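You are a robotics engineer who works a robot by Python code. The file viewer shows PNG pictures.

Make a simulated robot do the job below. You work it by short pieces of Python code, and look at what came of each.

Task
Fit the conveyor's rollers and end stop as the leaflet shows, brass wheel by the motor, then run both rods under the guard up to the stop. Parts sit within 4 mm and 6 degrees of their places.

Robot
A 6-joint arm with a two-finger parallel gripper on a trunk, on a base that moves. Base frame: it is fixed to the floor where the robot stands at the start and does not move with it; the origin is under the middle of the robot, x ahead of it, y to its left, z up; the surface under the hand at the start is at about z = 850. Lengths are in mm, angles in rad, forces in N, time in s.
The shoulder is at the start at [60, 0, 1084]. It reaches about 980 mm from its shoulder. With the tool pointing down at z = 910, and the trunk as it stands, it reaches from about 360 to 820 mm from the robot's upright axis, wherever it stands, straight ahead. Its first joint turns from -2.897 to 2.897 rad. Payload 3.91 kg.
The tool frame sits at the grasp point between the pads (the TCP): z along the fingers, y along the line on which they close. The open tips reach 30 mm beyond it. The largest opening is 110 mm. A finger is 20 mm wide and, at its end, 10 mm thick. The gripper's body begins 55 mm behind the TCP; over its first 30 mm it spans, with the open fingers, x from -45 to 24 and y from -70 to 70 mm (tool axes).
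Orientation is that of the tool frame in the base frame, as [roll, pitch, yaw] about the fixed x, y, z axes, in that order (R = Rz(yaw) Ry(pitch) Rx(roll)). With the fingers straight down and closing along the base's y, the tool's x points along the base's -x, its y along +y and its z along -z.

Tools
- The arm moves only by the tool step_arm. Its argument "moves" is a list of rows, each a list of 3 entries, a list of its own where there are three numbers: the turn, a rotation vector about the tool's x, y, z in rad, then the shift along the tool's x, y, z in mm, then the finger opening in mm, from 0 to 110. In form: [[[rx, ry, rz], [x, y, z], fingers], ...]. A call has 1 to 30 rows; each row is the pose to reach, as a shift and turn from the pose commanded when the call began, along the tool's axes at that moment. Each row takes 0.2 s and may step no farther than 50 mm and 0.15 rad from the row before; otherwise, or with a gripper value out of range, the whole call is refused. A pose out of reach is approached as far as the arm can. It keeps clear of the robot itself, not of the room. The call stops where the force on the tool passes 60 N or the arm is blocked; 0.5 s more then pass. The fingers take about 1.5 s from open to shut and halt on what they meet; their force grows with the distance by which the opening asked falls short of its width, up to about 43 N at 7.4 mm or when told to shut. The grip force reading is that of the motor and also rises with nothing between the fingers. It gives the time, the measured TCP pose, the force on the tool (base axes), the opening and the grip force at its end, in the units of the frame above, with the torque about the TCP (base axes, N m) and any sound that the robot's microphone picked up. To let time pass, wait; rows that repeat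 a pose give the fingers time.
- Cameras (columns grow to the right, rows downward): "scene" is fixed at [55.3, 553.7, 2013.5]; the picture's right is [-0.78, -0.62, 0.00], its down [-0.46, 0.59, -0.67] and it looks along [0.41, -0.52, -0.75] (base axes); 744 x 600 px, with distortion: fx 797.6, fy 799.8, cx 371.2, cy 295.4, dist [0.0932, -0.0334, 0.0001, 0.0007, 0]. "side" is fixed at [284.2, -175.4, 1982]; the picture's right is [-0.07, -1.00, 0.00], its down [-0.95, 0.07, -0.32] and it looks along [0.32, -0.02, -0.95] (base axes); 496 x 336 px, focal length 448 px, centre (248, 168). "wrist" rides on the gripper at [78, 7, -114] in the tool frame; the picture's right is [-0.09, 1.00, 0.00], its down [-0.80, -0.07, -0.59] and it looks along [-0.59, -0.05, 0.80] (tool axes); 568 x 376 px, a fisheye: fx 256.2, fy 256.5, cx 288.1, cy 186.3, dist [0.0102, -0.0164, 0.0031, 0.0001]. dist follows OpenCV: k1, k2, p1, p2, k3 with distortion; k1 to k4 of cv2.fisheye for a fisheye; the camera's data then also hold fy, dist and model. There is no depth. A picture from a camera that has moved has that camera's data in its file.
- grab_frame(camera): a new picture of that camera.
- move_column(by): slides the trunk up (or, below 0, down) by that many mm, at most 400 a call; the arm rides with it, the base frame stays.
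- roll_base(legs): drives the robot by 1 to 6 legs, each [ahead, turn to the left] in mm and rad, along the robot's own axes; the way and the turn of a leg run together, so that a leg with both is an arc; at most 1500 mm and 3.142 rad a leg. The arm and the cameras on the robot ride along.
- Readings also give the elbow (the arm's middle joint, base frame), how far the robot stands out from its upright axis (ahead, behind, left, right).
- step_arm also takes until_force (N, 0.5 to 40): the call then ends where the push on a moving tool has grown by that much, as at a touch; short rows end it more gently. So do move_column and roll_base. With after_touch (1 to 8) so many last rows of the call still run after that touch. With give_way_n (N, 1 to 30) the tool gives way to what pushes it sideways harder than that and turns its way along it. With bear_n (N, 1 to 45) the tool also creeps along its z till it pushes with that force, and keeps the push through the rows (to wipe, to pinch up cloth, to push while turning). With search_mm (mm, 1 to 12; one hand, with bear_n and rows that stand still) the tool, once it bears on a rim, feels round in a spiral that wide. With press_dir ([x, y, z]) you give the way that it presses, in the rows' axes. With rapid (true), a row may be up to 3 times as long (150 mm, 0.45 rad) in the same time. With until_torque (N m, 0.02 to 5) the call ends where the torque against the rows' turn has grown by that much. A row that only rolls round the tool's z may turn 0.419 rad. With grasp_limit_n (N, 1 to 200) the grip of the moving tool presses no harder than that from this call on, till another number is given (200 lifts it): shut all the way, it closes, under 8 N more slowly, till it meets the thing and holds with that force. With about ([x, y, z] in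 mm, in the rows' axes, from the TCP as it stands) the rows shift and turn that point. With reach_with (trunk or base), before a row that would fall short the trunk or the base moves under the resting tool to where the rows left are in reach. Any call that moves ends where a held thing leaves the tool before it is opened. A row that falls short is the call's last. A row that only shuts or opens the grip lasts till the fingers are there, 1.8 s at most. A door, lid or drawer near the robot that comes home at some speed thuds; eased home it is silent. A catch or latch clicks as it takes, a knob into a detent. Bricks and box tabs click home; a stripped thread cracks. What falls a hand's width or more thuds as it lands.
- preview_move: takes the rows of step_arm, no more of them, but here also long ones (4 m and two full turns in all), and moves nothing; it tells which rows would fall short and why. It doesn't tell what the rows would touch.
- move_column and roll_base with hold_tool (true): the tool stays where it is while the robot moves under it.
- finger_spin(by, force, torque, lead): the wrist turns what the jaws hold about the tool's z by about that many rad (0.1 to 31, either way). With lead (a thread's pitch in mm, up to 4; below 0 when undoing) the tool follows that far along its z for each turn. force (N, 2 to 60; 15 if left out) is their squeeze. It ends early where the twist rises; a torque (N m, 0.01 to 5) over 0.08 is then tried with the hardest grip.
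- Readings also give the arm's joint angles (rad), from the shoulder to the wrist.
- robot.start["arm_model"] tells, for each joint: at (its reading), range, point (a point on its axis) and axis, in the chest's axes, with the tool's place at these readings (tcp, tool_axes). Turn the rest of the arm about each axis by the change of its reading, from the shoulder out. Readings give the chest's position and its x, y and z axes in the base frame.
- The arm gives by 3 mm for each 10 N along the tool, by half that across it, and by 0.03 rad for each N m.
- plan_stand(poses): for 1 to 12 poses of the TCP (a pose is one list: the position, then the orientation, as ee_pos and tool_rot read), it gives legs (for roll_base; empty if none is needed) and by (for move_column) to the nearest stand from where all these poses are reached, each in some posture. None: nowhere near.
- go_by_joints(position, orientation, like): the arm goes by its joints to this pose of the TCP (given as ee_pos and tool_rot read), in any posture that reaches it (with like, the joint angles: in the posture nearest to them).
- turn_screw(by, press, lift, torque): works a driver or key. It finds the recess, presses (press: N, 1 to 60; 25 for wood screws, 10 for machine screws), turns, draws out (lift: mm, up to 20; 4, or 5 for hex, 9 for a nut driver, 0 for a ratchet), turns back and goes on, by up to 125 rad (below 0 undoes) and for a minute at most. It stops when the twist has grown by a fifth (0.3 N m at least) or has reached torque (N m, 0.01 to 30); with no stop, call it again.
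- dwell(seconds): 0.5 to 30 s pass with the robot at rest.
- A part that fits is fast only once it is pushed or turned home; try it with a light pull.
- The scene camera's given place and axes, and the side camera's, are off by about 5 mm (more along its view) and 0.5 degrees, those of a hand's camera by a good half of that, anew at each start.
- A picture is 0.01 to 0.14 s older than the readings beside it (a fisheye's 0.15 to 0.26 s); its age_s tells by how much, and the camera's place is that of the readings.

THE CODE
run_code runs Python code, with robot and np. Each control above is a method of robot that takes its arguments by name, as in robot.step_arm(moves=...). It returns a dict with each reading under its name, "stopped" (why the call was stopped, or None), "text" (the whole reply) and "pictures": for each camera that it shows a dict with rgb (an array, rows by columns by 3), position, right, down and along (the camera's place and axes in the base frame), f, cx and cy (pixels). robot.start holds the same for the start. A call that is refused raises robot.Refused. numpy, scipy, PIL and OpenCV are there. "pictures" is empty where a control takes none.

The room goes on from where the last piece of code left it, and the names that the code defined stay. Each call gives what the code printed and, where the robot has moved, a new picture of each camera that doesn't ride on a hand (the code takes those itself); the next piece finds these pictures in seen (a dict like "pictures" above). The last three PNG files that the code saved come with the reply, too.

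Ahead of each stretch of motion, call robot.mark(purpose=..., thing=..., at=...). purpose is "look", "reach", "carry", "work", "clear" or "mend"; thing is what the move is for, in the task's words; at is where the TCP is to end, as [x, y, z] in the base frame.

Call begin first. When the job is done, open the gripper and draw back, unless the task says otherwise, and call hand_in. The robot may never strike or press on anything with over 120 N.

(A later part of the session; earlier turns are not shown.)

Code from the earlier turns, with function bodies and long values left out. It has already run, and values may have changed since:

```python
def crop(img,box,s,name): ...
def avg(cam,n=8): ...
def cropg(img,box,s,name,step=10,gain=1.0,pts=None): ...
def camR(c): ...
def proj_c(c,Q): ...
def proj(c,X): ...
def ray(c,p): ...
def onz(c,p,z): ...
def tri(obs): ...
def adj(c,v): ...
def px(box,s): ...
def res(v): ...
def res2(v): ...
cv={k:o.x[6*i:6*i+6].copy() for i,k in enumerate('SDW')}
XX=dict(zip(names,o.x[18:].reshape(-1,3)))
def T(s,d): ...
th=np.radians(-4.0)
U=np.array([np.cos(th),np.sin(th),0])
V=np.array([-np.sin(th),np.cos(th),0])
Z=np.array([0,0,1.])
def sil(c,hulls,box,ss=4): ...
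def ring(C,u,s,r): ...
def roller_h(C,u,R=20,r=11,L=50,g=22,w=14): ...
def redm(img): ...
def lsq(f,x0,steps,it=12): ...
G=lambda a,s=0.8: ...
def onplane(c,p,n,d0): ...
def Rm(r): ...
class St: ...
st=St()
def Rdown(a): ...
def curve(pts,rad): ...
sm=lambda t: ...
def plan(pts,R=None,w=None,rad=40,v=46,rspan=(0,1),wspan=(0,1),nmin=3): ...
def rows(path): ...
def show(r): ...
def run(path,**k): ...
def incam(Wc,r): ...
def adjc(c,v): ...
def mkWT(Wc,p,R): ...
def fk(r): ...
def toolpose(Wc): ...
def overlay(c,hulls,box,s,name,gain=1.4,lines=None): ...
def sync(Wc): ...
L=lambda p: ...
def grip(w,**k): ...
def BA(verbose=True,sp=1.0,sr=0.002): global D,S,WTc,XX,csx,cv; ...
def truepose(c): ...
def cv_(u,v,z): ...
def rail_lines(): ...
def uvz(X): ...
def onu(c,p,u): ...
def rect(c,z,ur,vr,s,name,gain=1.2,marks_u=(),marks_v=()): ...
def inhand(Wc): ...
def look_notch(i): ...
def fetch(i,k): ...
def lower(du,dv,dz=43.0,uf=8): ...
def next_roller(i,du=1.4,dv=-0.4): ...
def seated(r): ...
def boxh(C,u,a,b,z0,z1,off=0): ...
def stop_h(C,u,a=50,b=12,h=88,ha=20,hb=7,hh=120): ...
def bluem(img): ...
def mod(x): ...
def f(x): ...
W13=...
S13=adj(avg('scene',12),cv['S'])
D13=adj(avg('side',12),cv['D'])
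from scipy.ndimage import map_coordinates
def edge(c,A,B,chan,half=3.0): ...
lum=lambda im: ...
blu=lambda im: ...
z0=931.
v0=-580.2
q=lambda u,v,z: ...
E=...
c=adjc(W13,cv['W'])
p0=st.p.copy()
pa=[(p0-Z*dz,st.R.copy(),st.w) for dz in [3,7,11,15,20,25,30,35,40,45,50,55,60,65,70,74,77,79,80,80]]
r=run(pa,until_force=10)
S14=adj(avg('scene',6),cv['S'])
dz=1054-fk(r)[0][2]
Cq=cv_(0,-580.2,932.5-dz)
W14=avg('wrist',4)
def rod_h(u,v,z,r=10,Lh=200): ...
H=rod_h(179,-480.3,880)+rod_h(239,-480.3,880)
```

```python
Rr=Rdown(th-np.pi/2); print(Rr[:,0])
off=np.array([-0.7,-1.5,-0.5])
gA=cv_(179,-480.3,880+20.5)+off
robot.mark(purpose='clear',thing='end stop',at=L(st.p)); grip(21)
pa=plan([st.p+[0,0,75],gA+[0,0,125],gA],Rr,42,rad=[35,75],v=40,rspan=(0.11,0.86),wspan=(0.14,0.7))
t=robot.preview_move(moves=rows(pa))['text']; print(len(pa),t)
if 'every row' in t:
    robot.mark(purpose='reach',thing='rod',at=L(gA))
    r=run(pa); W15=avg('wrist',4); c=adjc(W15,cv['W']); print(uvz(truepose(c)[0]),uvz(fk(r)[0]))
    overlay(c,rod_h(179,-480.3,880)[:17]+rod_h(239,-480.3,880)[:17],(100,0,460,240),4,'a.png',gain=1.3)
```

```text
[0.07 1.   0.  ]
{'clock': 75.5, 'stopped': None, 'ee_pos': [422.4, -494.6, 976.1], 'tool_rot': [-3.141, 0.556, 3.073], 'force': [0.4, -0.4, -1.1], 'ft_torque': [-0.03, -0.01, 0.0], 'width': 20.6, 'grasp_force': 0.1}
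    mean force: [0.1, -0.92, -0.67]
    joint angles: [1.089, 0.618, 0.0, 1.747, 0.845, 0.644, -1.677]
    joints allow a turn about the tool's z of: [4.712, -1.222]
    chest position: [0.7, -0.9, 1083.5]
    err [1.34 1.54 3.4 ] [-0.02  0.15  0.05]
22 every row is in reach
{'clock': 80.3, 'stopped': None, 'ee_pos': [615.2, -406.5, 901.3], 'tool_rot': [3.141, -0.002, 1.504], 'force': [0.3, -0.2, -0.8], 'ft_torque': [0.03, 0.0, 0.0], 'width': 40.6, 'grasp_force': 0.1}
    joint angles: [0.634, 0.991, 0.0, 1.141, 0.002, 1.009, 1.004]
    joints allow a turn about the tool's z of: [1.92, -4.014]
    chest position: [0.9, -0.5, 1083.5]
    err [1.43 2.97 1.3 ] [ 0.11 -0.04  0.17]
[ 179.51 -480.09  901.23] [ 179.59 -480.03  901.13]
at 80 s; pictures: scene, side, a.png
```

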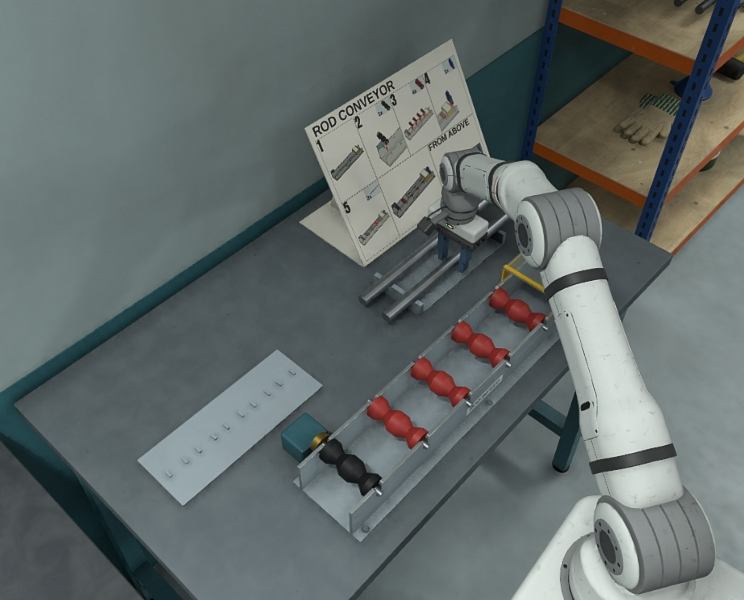

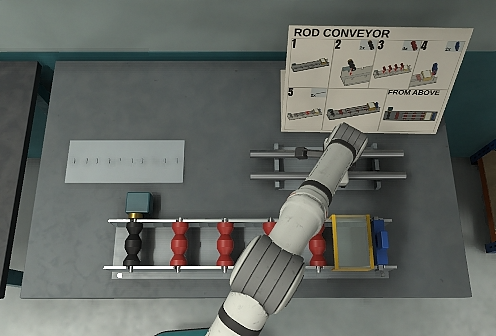

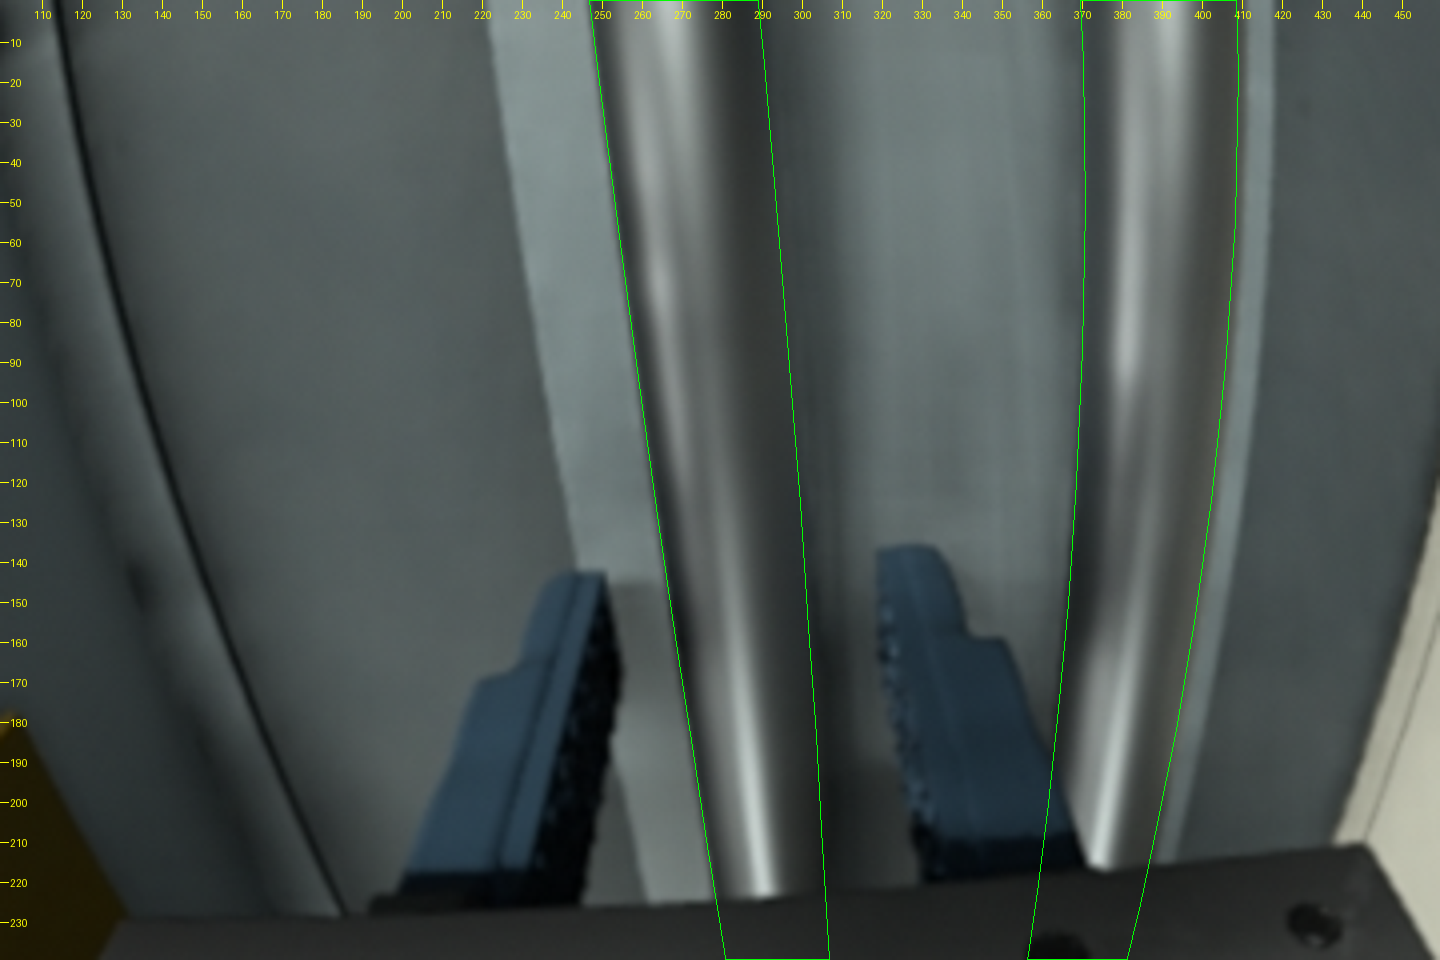

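```python
def carry_rod(u):
    r=grip(8)
    if not 16<r['width']<22: return
    hv=cv_(u,-257,962)+off
    robot.mark(purpose='carry',thing='rod',at=L(cv_(u,-257,949)))
    r=run(plan([[st.p[0],st.p[1],1030],[hv[0],hv[1],1030],hv],Rr,rad=[70,35],v=36))
    Wn=avg('wrist',4); c=adjc(Wn,cv['W']); p=uvz(fk(r)[0]); print(uvz(truepose(c)[0]),p)
    H=rod_h(p[0],p[1],p[2]-21.2)
    overlay(c,[],(100,0,460,240),4,'a.png',gain=1.3,lines=rail_lines()[1:3]+[[cv_(u,-180,917),cv_(u,-440,917)]])
    overlay(adj(avg('scene',4),cv['S']),H,(330,250,600,480),5,'b.png',gain=1.3)
    overlay(adj(avg('side',4),cv['D']),H,(130,200,400,290),5.4,'c.png',gain=1.3)
carry_rod(-24)
```

```text
{'clock': 81.0, 'stopped': None, 'ee_pos': [615.8, -407.6, 900.8], 'tool_rot': [-3.141, -0.002, 1.504], 'force': [-2.1, -0.4, 0.3], 'ft_torque': [0.1, 0.01, 0.02], 'width': 21.6, 'grasp_force': 42.7}
    mean force: [-1.3, 0.08, 0.11]
    joint angles: [0.634, 0.991, 0.0, 1.141, 0.0, 1.011, 1.004]
    joints allow a turn about the tool's z of: [1.92, -4.014]
    chest position: [0.6, -0.6, 1083.4]
    err [2.03 1.87 0.8 ] [0.12 0.03 0.17]
{'clock': 84.7, 'stopped': None, 'ee_pos': [429.2, -169.3, 960.4], 'tool_rot': [3.141, -0.002, 1.504], 'force': [-0.1, 0.1, -12.3], 'ft_torque': [-0.01, 0.03, 0.02], 'width': 21.1, 'grasp_force': 43.1}
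    joint angles: [0.433, 0.33, 0.0, 2.213, 0.002, 0.599, 1.203]
    joints allow a turn about the tool's z of: [1.745, -4.189]
    chest position: [0.9, 0.4, 1083.7]
    err [ 2.36  3.25 -1.1 ] [ 0.11 -0.04  0.17]
[ -23.   -256.45  962.27] [ -23.94 -255.67  960.31]
at 85 s; pictures: scene, side, a.png, b.png, c.png
```

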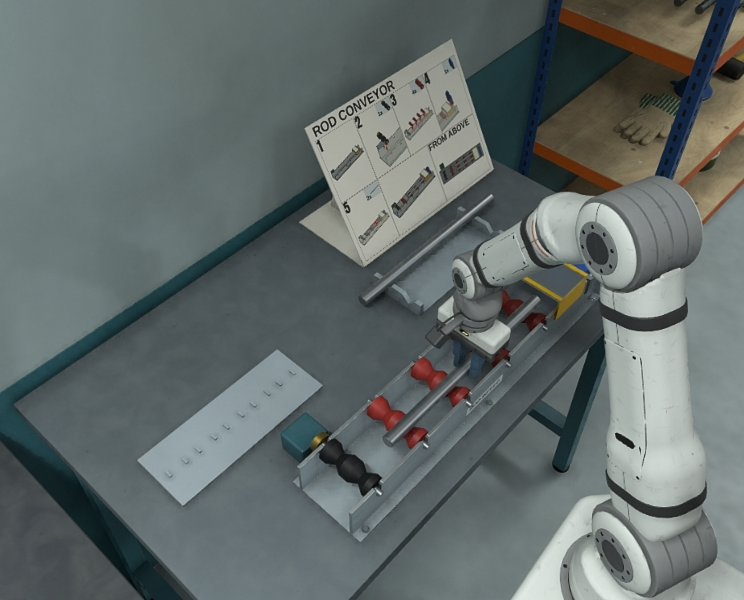

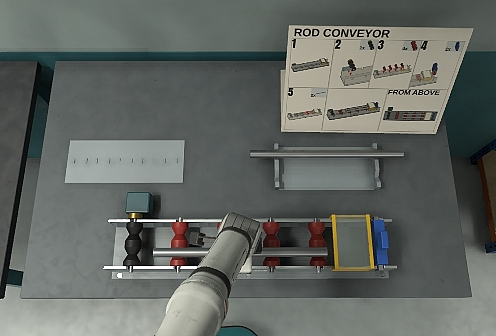

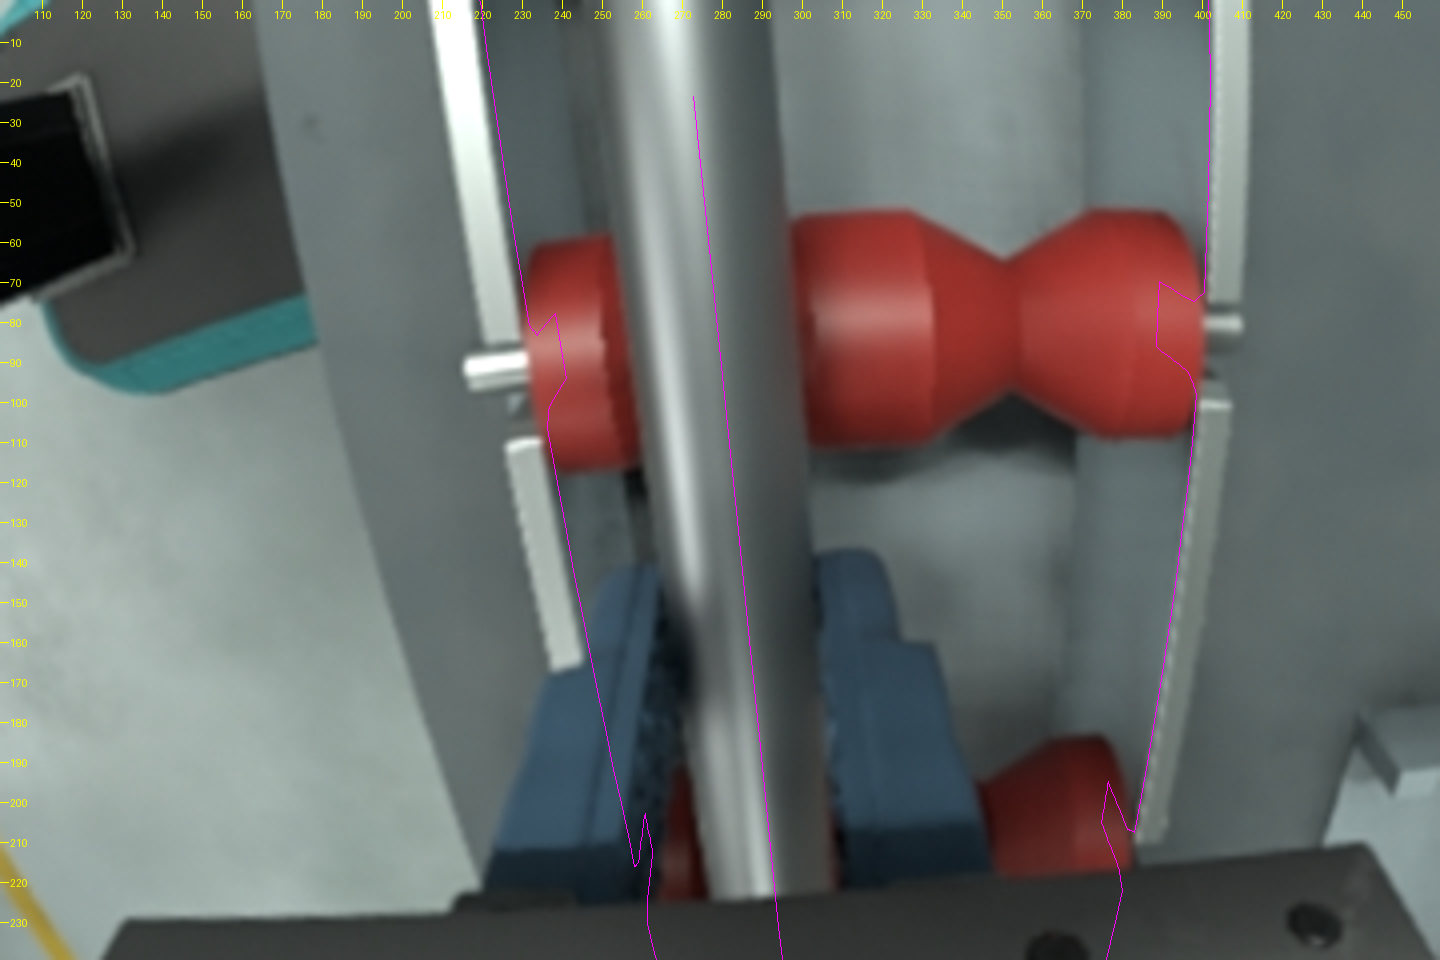

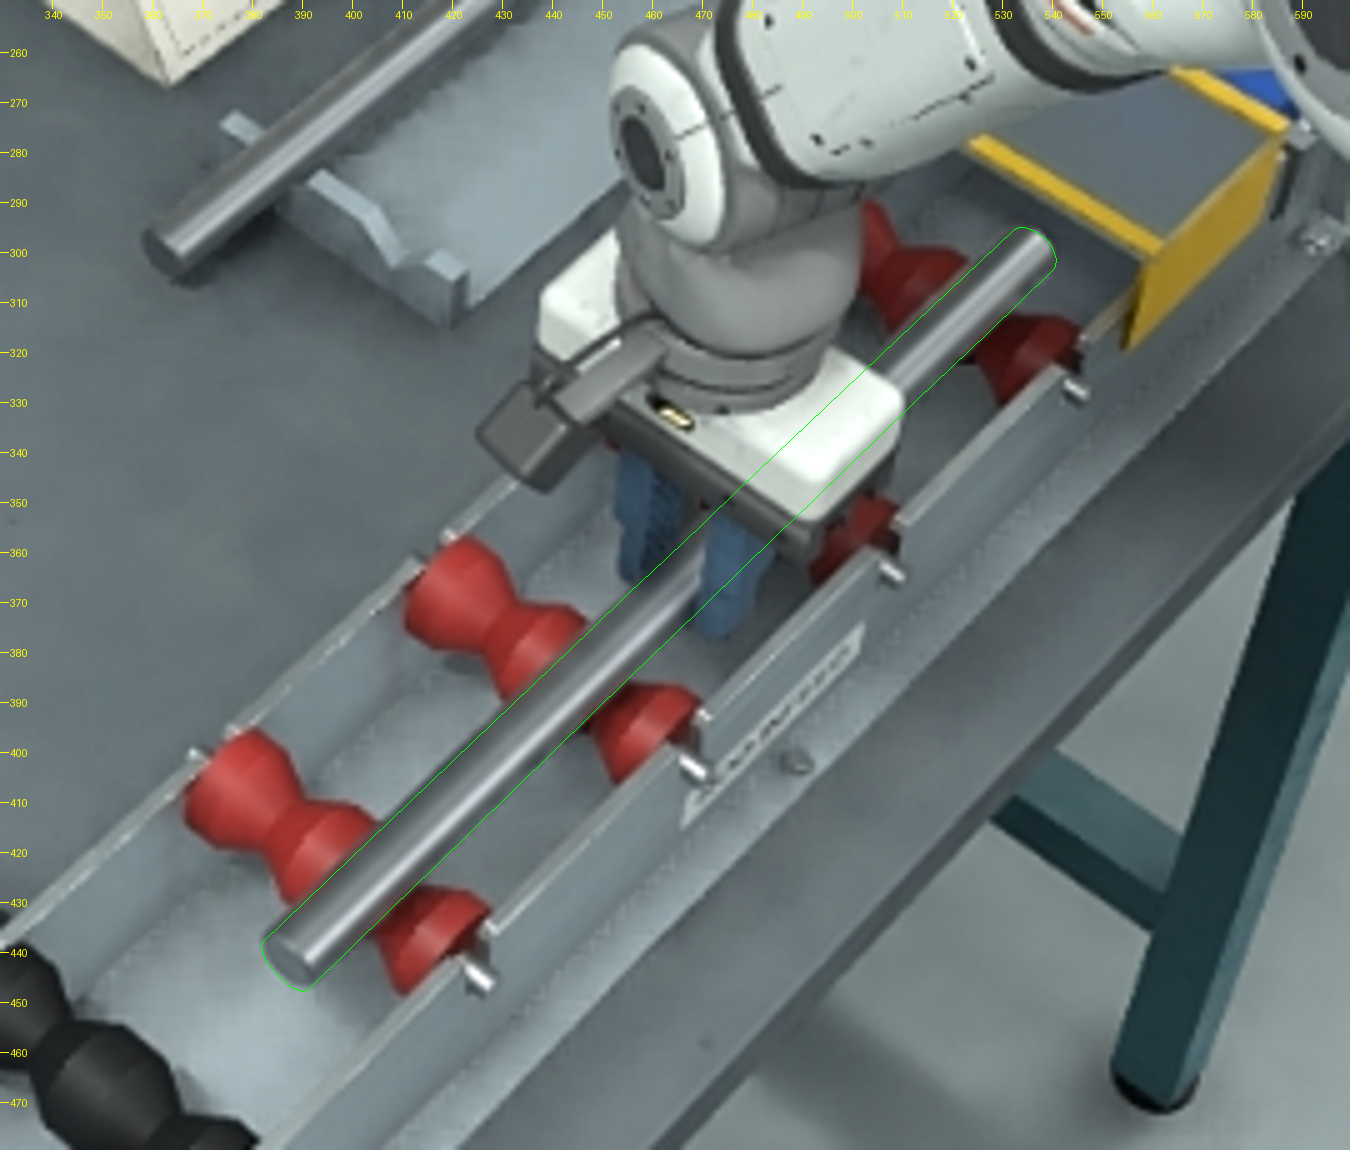

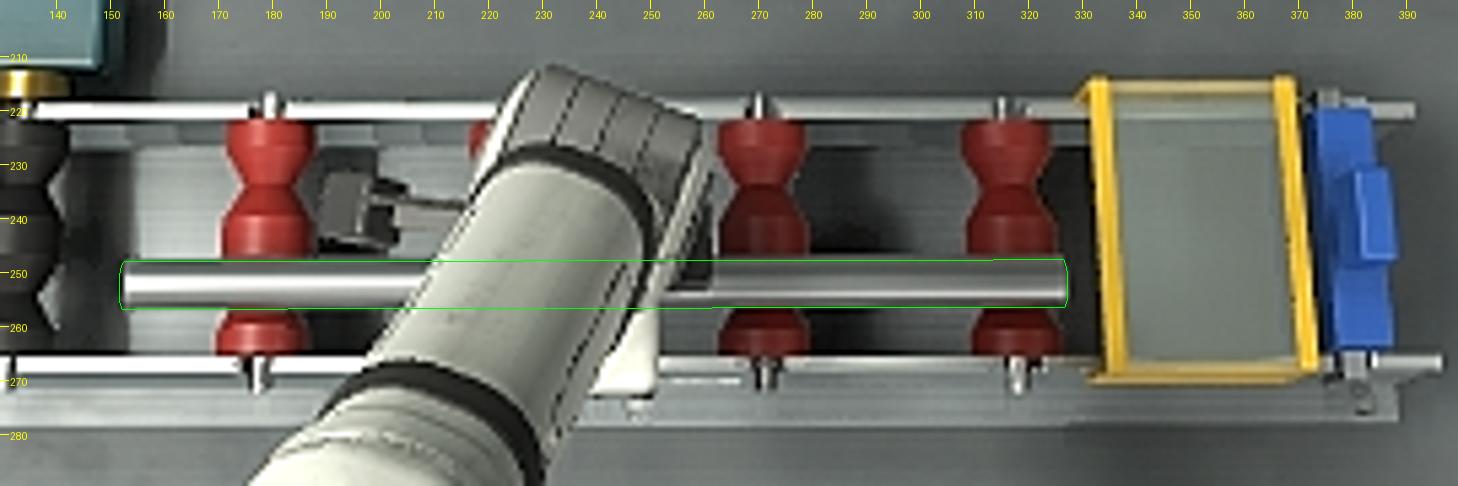

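```python
def set_rod(du=0):
    p0=st.p+du*U
    r=run([(p0-Z*dz,st.R.copy(),st.w) for dz in [3,7,10,12,13,13,13]],until_force=15); print(uvz(fk(r)[0])); return r
r=set_rod(-0.4)
```

```text
{'clock': 86.3, 'stopped': None, 'ee_pos': [428.0, -171.1, 948.9], 'tool_rot': [-3.141, -0.004, 1.504], 'force': [-1.7, 0.6, -6.9], 'ft_torque': [0.27, 0.0, 0.04], 'width': 21.1, 'grasp_force': 42.3}
    mean force: [-1.77, 0.1, -7.42]
    joint angles: [0.436, 0.353, 0.0, 2.218, 0.005, 0.572, 1.196]
    joints allow a turn about the tool's z of: [1.745, -4.189]
    chest position: [0.6, 0.5, 1083.8]
    err [1.56 1.42 0.4 ] [0.23 0.02 0.17]
[ -24.15 -256.55  949.81]
at 87 s; pictures: scene, side
```

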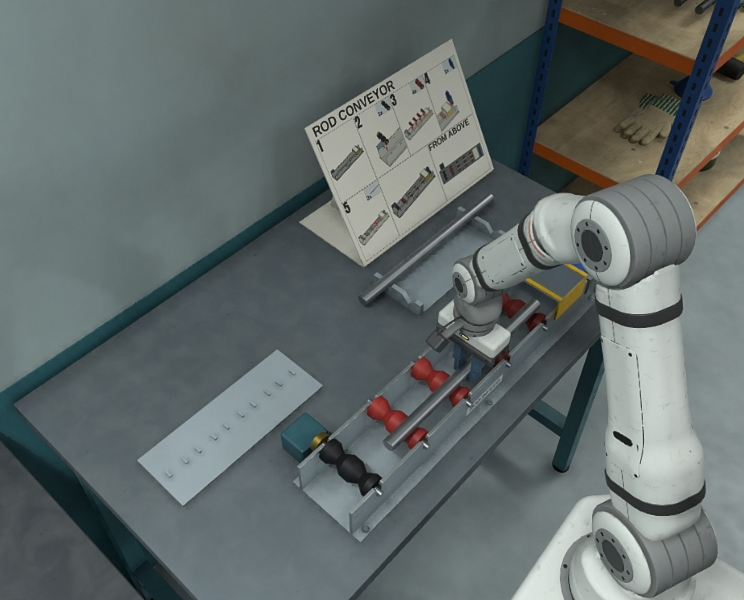

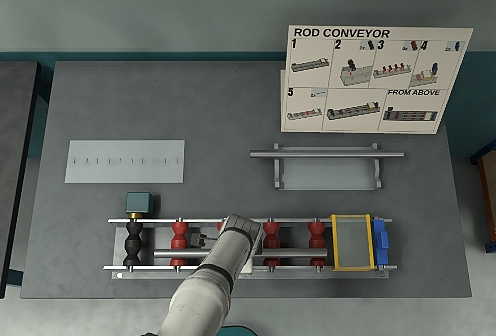

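```python
robot.mark(purpose='clear',thing='rod',at=L(st.p)); grip(30)
gB=cv_(238.4,-480.3,880+20.5)+off
pa=plan([[st.p[0],st.p[1],1005],[gB[0],gB[1],1005],gB],Rr,42,rad=[30,65],v=44,wspan=(0.12,0.7))
t=robot.preview_move(moves=rows(pa))['text']; print(len(pa),t)
if 'every row' in t:
    robot.mark(purpose='reach',thing='rod',at=L(gB))
    r=run(pa); p=uvz(fk(r)[0]); print(p)
    if not r['stopped'] and np.linalg.norm(r['force'])<4 and abs(p[0]-238.5)<3 and abs(p[1]+480.3)<3 and abs(p[2]-901)<2.5: carry_rod(23.2)
```

```text
{'clock': 88.5, 'stopped': None, 'ee_pos': [427.7, -171.3, 949.3], 'tool_rot': [-3.141, -0.004, 1.504], 'force': [-0.2, -0.2, -0.5], 'ft_torque': [0.01, 0.0, 0.0], 'width': 29.7, 'grasp_force': 0.1}
    mean force: [-0.09, -0.05, -3.53]
    joint angles: [0.438, 0.353, 0.0, 2.217, 0.007, 0.574, 1.194]
    joints allow a turn about the tool's z of: [1.745, -4.189]
    chest position: [-0.5, 0.3, 1084.1]
    err [1.26 1.22 0.8 ] [0.23 0.02 0.17]
14 every row is in reach
{'clock': 91.9, 'stopped': None, 'ee_pos': [672.5, -410.9, 901.4], 'tool_rot': [3.138, 0.001, 1.505], 'force': [-0.2, -0.8, -0.3], 'ft_torque': [-0.02, 0.0, 0.0], 'width': 41.4, 'grasp_force': 0.1}
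    joint angles: [0.59, 1.152, 0.0, 0.808, 0.0, 1.178, 1.047]
    joints allow a turn about the tool's z of: [1.92, -4.014]
    chest position: [-0.3, 0.3, 1084.0]
    err [-0.53  2.71  1.4 ] [-0.07 -0.2   0.23]
[ 237.89 -478.91  901.24]
{'clock': 92.7, 'stopped': None, 'ee_pos': [674.0, -412.4, 902.3], 'tool_rot': [3.138, 0.003, 1.505], 'force': [2.7, -0.7, 0.6], 'ft_torque': [0.0, -0.05, -0.03], 'width': 21.6, 'grasp_force': 43.2}
    mean force: [0.84, -0.2, 0.31]
    joint angles: [0.59, 1.152, 0.0, 0.805, 0.0, 1.18, 1.047]
    joints allow a turn about the tool's z of: [1.92, -4.014]
    chest position: [-0.0, 0.2, 1084.1]
    err [0.97 1.21 2.3 ] [-0.19 -0.19  0.23]
{'clock': 96.6, 'stopped': None, 'ee_pos': [473.3, -173.6, 963.2], 'tool_rot': [-3.139, 0.001, 1.503], 'force': [-0.4, -0.5, -11.5], 'ft_torque': [-0.02, 0.0, -0.02], 'width': 21.4, 'grasp_force': 43.0}
    joint angles: [0.4, 0.401, 0.0, 2.08, 0.0, 0.663, 1.239]
    joints allow a turn about the tool's z of: [1.745, -4.189]
    chest position: [1.2, -0.1, 1083.8]
    err [-0.63  2.24  1.7 ] [-0.05  0.15  0.12]
[  20.3  -257.17  963.34] [  20.53 -257.04  963.05]
at 97 s; pictures: scene, side, a.png, b.png, c.png
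```

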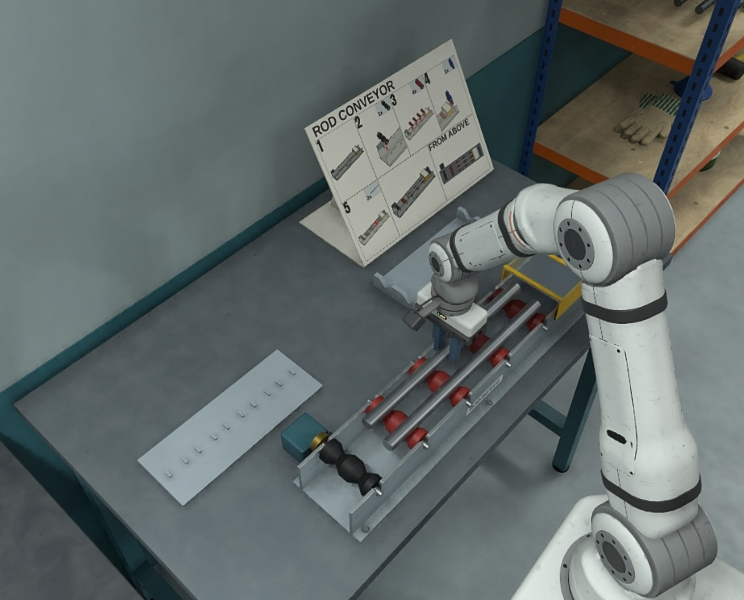

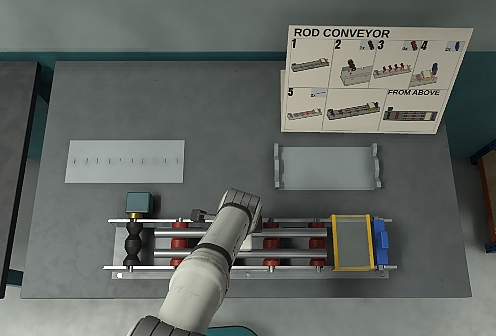

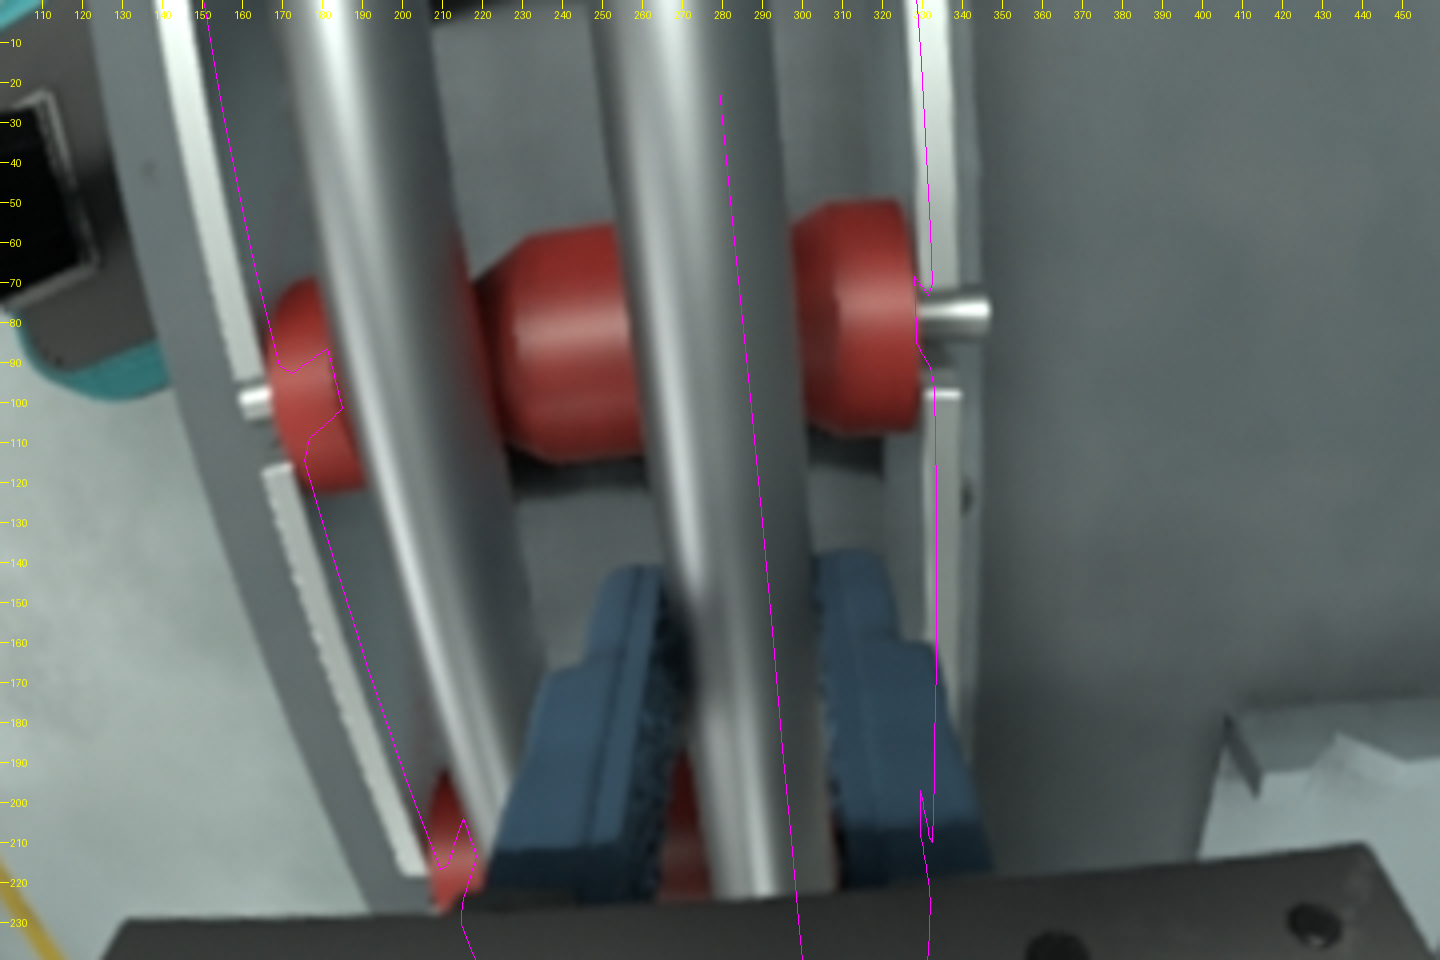

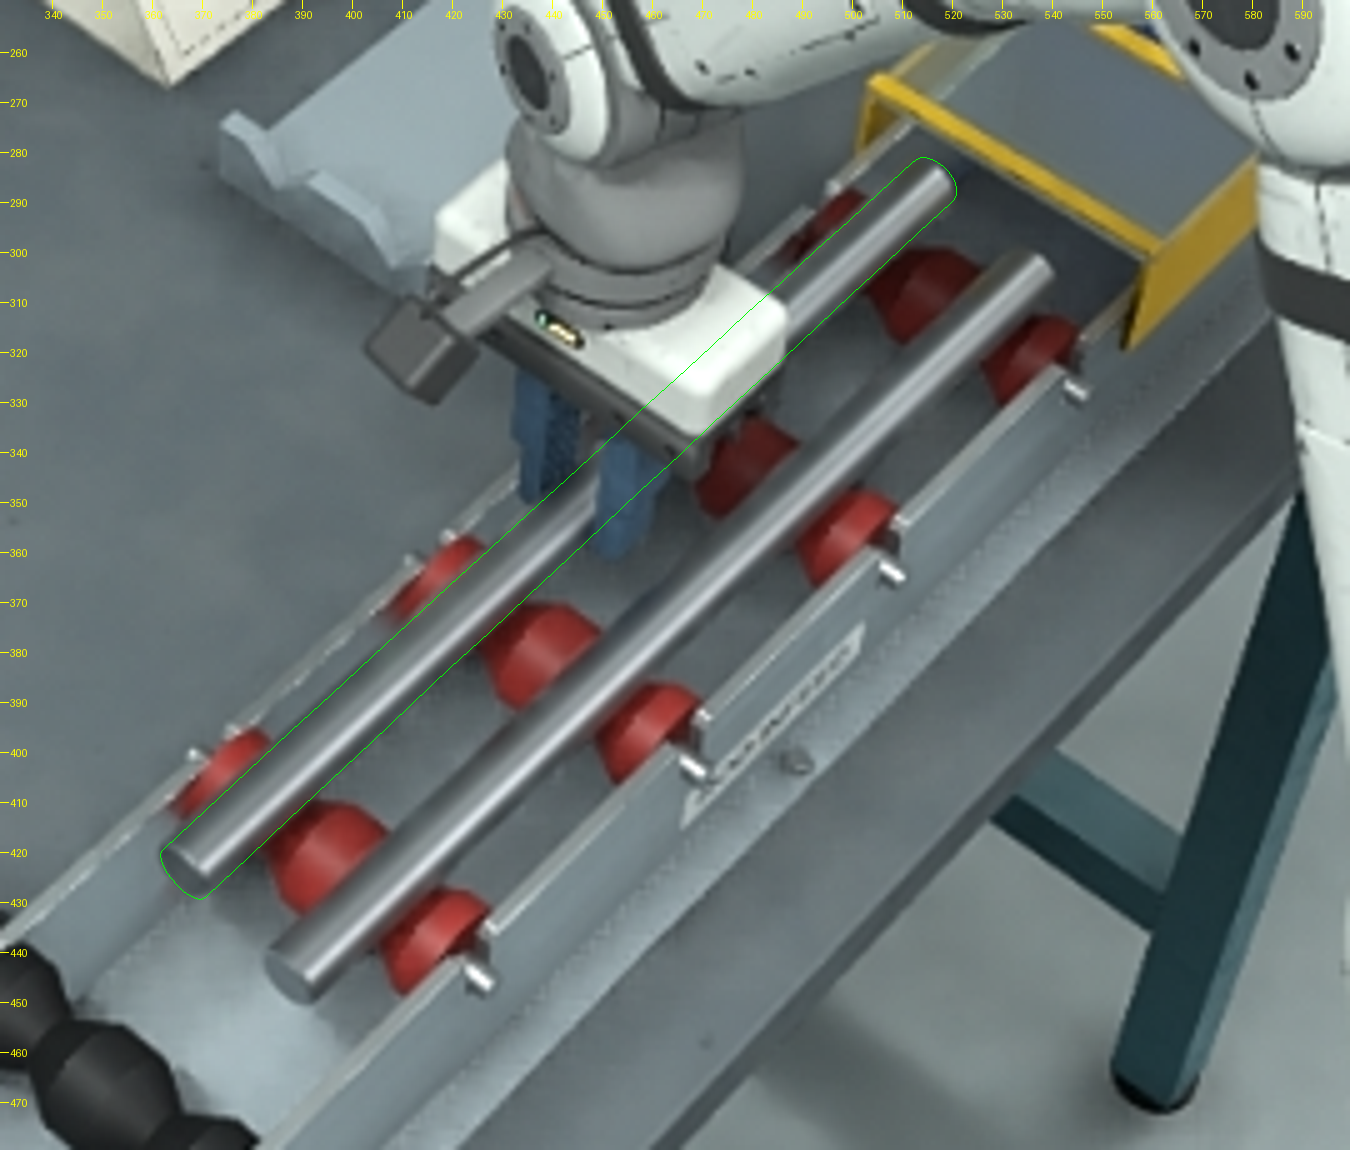

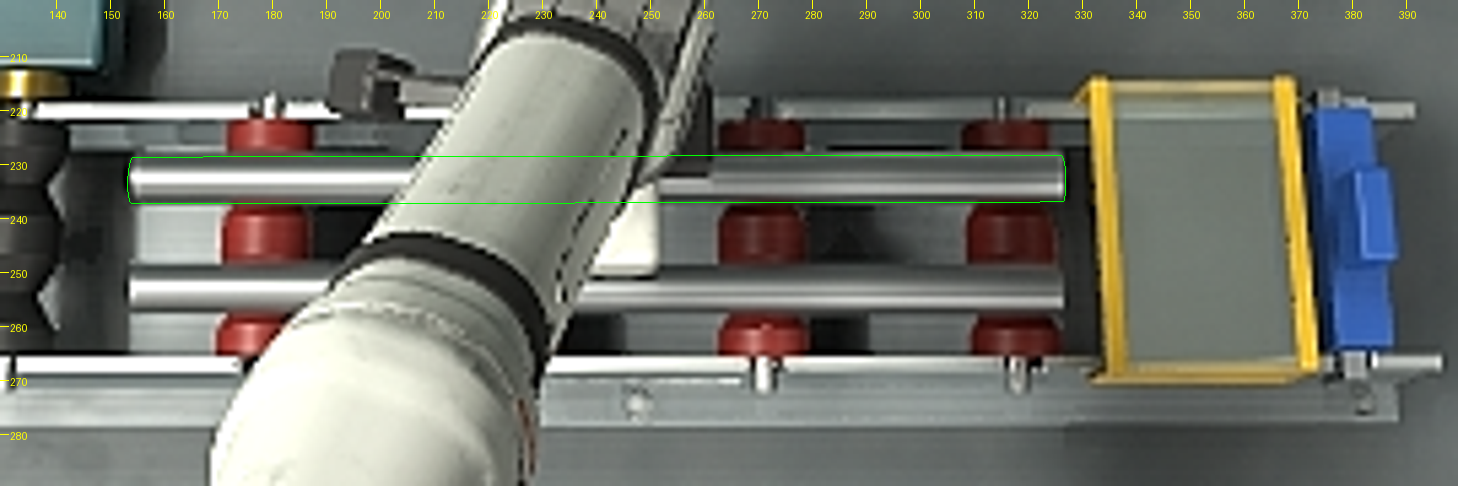

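```python
p0=st.p+1.5*U
r=run([(p0-Z*dz,st.R.copy(),st.w) for dz in [3,7,10.5,13,14.3,14.3]],until_force=15); p=uvz(fk(r)[0]); print(p)
if p[2]<951.5 and r['force'][2]>-9.5:
    robot.mark(purpose='clear',thing='rod',at=L(st.p)); grip(29)
    ps=cv_(0,-36,954)+off
    pa=plan([[st.p[0],st.p[1],995],[ps[0],ps[1],995],ps],Rr,39,rad=[24,20],v=30,wspan=(0.2,0.7))
    print(np.array([uvz(p-off) for p,_,_ in pa]))
    t=robot.preview_move(moves=rows(pa))['text']; print(len(pa),t)
    if 'every row' in t:
        robot.mark(purpose='reach',thing='both rods',at=L(ps))
        r=run(pa); Wn=avg('wrist',4); c=adjc(Wn,cv['W']); print(uvz(truepose(c)[0]),uvz(fk(r)[0]))
        overlay(c,rod_h(-24,-257,929,11)[14:]+rod_h(24,-257,929,11)[14:],(100,0,460,240),4,'a.png',gain=1.3,lines=rail_lines()[1:3])
```

```text
{'clock': 98.0, 'stopped': None, 'ee_pos': [475.7, -173.0, 951.9], 'tool_rot': [-3.137, 0.0, 1.498], 'force': [-2.0, 0.3, -3.4], 'ft_torque': [-0.1, 0.06, -0.19], 'width': 21.4, 'grasp_force': 42.6}
    joint angles: [0.396, 0.429, 0.0, 2.079, 0.0, 0.637, 1.246]
    joints allow a turn about the tool's z of: [1.745, -4.189]
    chest position: [1.3, 0.4, 1084.7]
    err [0.28 2.95 4.7 ] [ 0.02  0.26 -0.17]
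[  23.25 -256.07  950.74]
{'clock': 99.2, 'stopped': None, 'ee_pos': [476.7, -174.0, 950.9], 'tool_rot': [-3.135, -0.002, 1.498], 'force': [-0.8, -0.2, -1.2], 'ft_torque': [-0.04, -0.01, -0.04], 'width': 28.6, 'grasp_force': 0.0}
    mean force: [-0.38, 0.2, -2.84]
    joint angles: [0.396, 0.429, 0.0, 2.075, 0.0, 0.641, 1.246]
    joints allow a turn about the tool's z of: [1.745, -4.189]
    chest position: [1.3, 0.3, 1084.7]
    err [1.28 1.95 3.7 ] [ 0.14  0.37 -0.17]
[[  24.7  -257.    952.62]
 [  24.7  -257.    967.37]
 [  23.95 -250.32  990.17]
 [  20.81 -222.19  995.5 ]
 [  17.53 -192.87  995.5 ]
 [  14.25 -163.54  995.5 ]
 [  10.98 -134.22  995.5 ]
 [   7.7  -104.89  995.5 ]
 [   4.42  -75.57  995.5 ]
 [   1.16  -46.42  993.96]
 [  -0.    -36.    973.67]
 [  -0.    -36.    958.92]
 [  -0.    -36.    954.  ]]
13 every row is in reach
{'clock': 102.2, 'stopped': None, 'ee_pos': [464.1, 47.3, 954.8], 'tool_rot': [3.137, -0.001, 1.497], 'force': [0.6, -0.6, 0.2], 'ft_torque': [0.01, -0.02, 0.01], 'width': 37.7, 'grasp_force': 0.0}
    joint angles: [-0.119, 0.346, 0.0, 2.213, 0.0, 0.579, 1.761]
    joints allow a turn about the tool's z of: [1.222, -4.712]
    chest position: [1.3, 0.3, 1084.7]
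    err [-2.1   1.06  1.3 ] [ 0.04 -0.27 -0.23]
[ -3.26 -37.92 954.27] [ -2.76 -35.63 953.82]
at 102 s; pictures: scene, side, a.png
```

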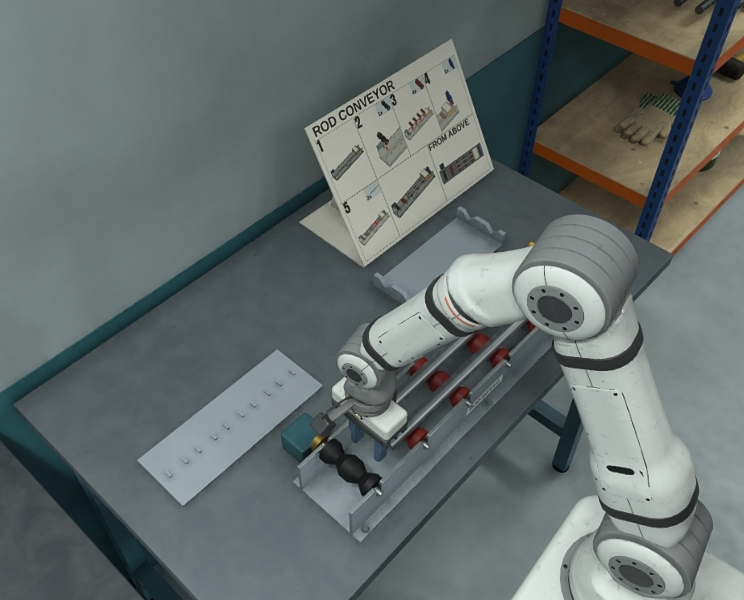

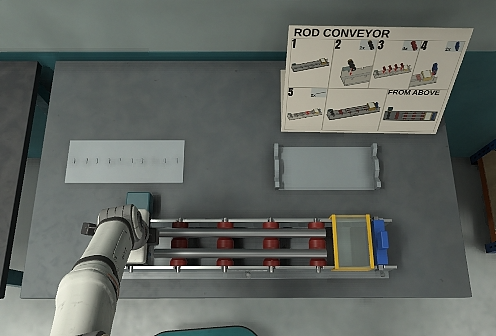

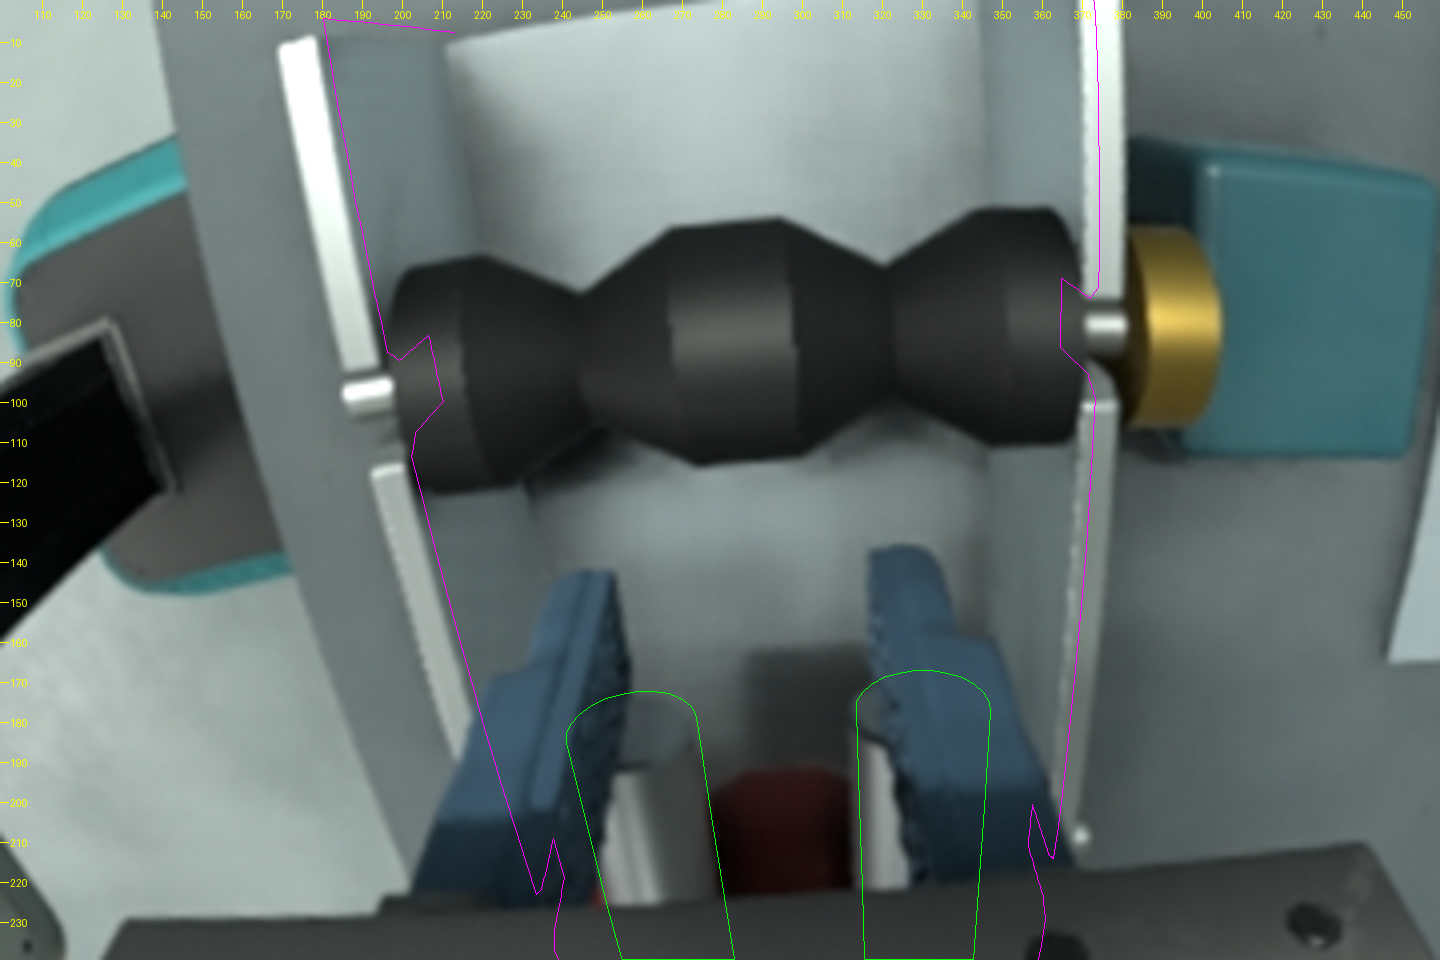

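```python
robot.mark(purpose='work',thing='both rods',at=L(cv_(0,-159,954)))
p0=st.p+1.2*U
pa=[(p0-V*d,st.R.copy(),st.w) for d in [3,7,12,19,28,38,48,58,68,78,88,96,103,108,111,113]]
r=run(pa); print(uvz(fk(r)[0]))
Wn=avg('wrist',4); c=adjc(Wn,cv['W']); print(uvz(truepose(c)[0]))
overlay(c,[],(100,0,460,240),4,'a.png',gain=1.3,lines=rail_lines()[1:3])
cropg(avg('side',6)['rgb'],(130,200,400,290),5.4,'c.png',gain=1.3)
```

```text
{'clock': 105.8, 'stopped': None, 'ee_pos': [459.4, -62.5, 953.1], 'tool_rot': [3.138, -0.003, 1.498], 'force': [0.1, 2.2, 0.0], 'ft_torque': [0.02, 0.04, -0.02], 'width': 37.7, 'grasp_force': 0.1}
    joint angles: [0.159, 0.342, 0.0, 2.22, 0.007, 0.574, 1.48]
    joints allow a turn about the tool's z of: [1.396, -4.363]
    chest position: [1.3, 0.5, 1084.6]
    err [-0.12  4.07 -0.4 ] [ 0.16 -0.22 -0.17]
[   1.02 -147.33  953.8 ]
[  -0.22 -146.35  954.92]
at 106 s; pictures: scene, side, a.png, c.png
```

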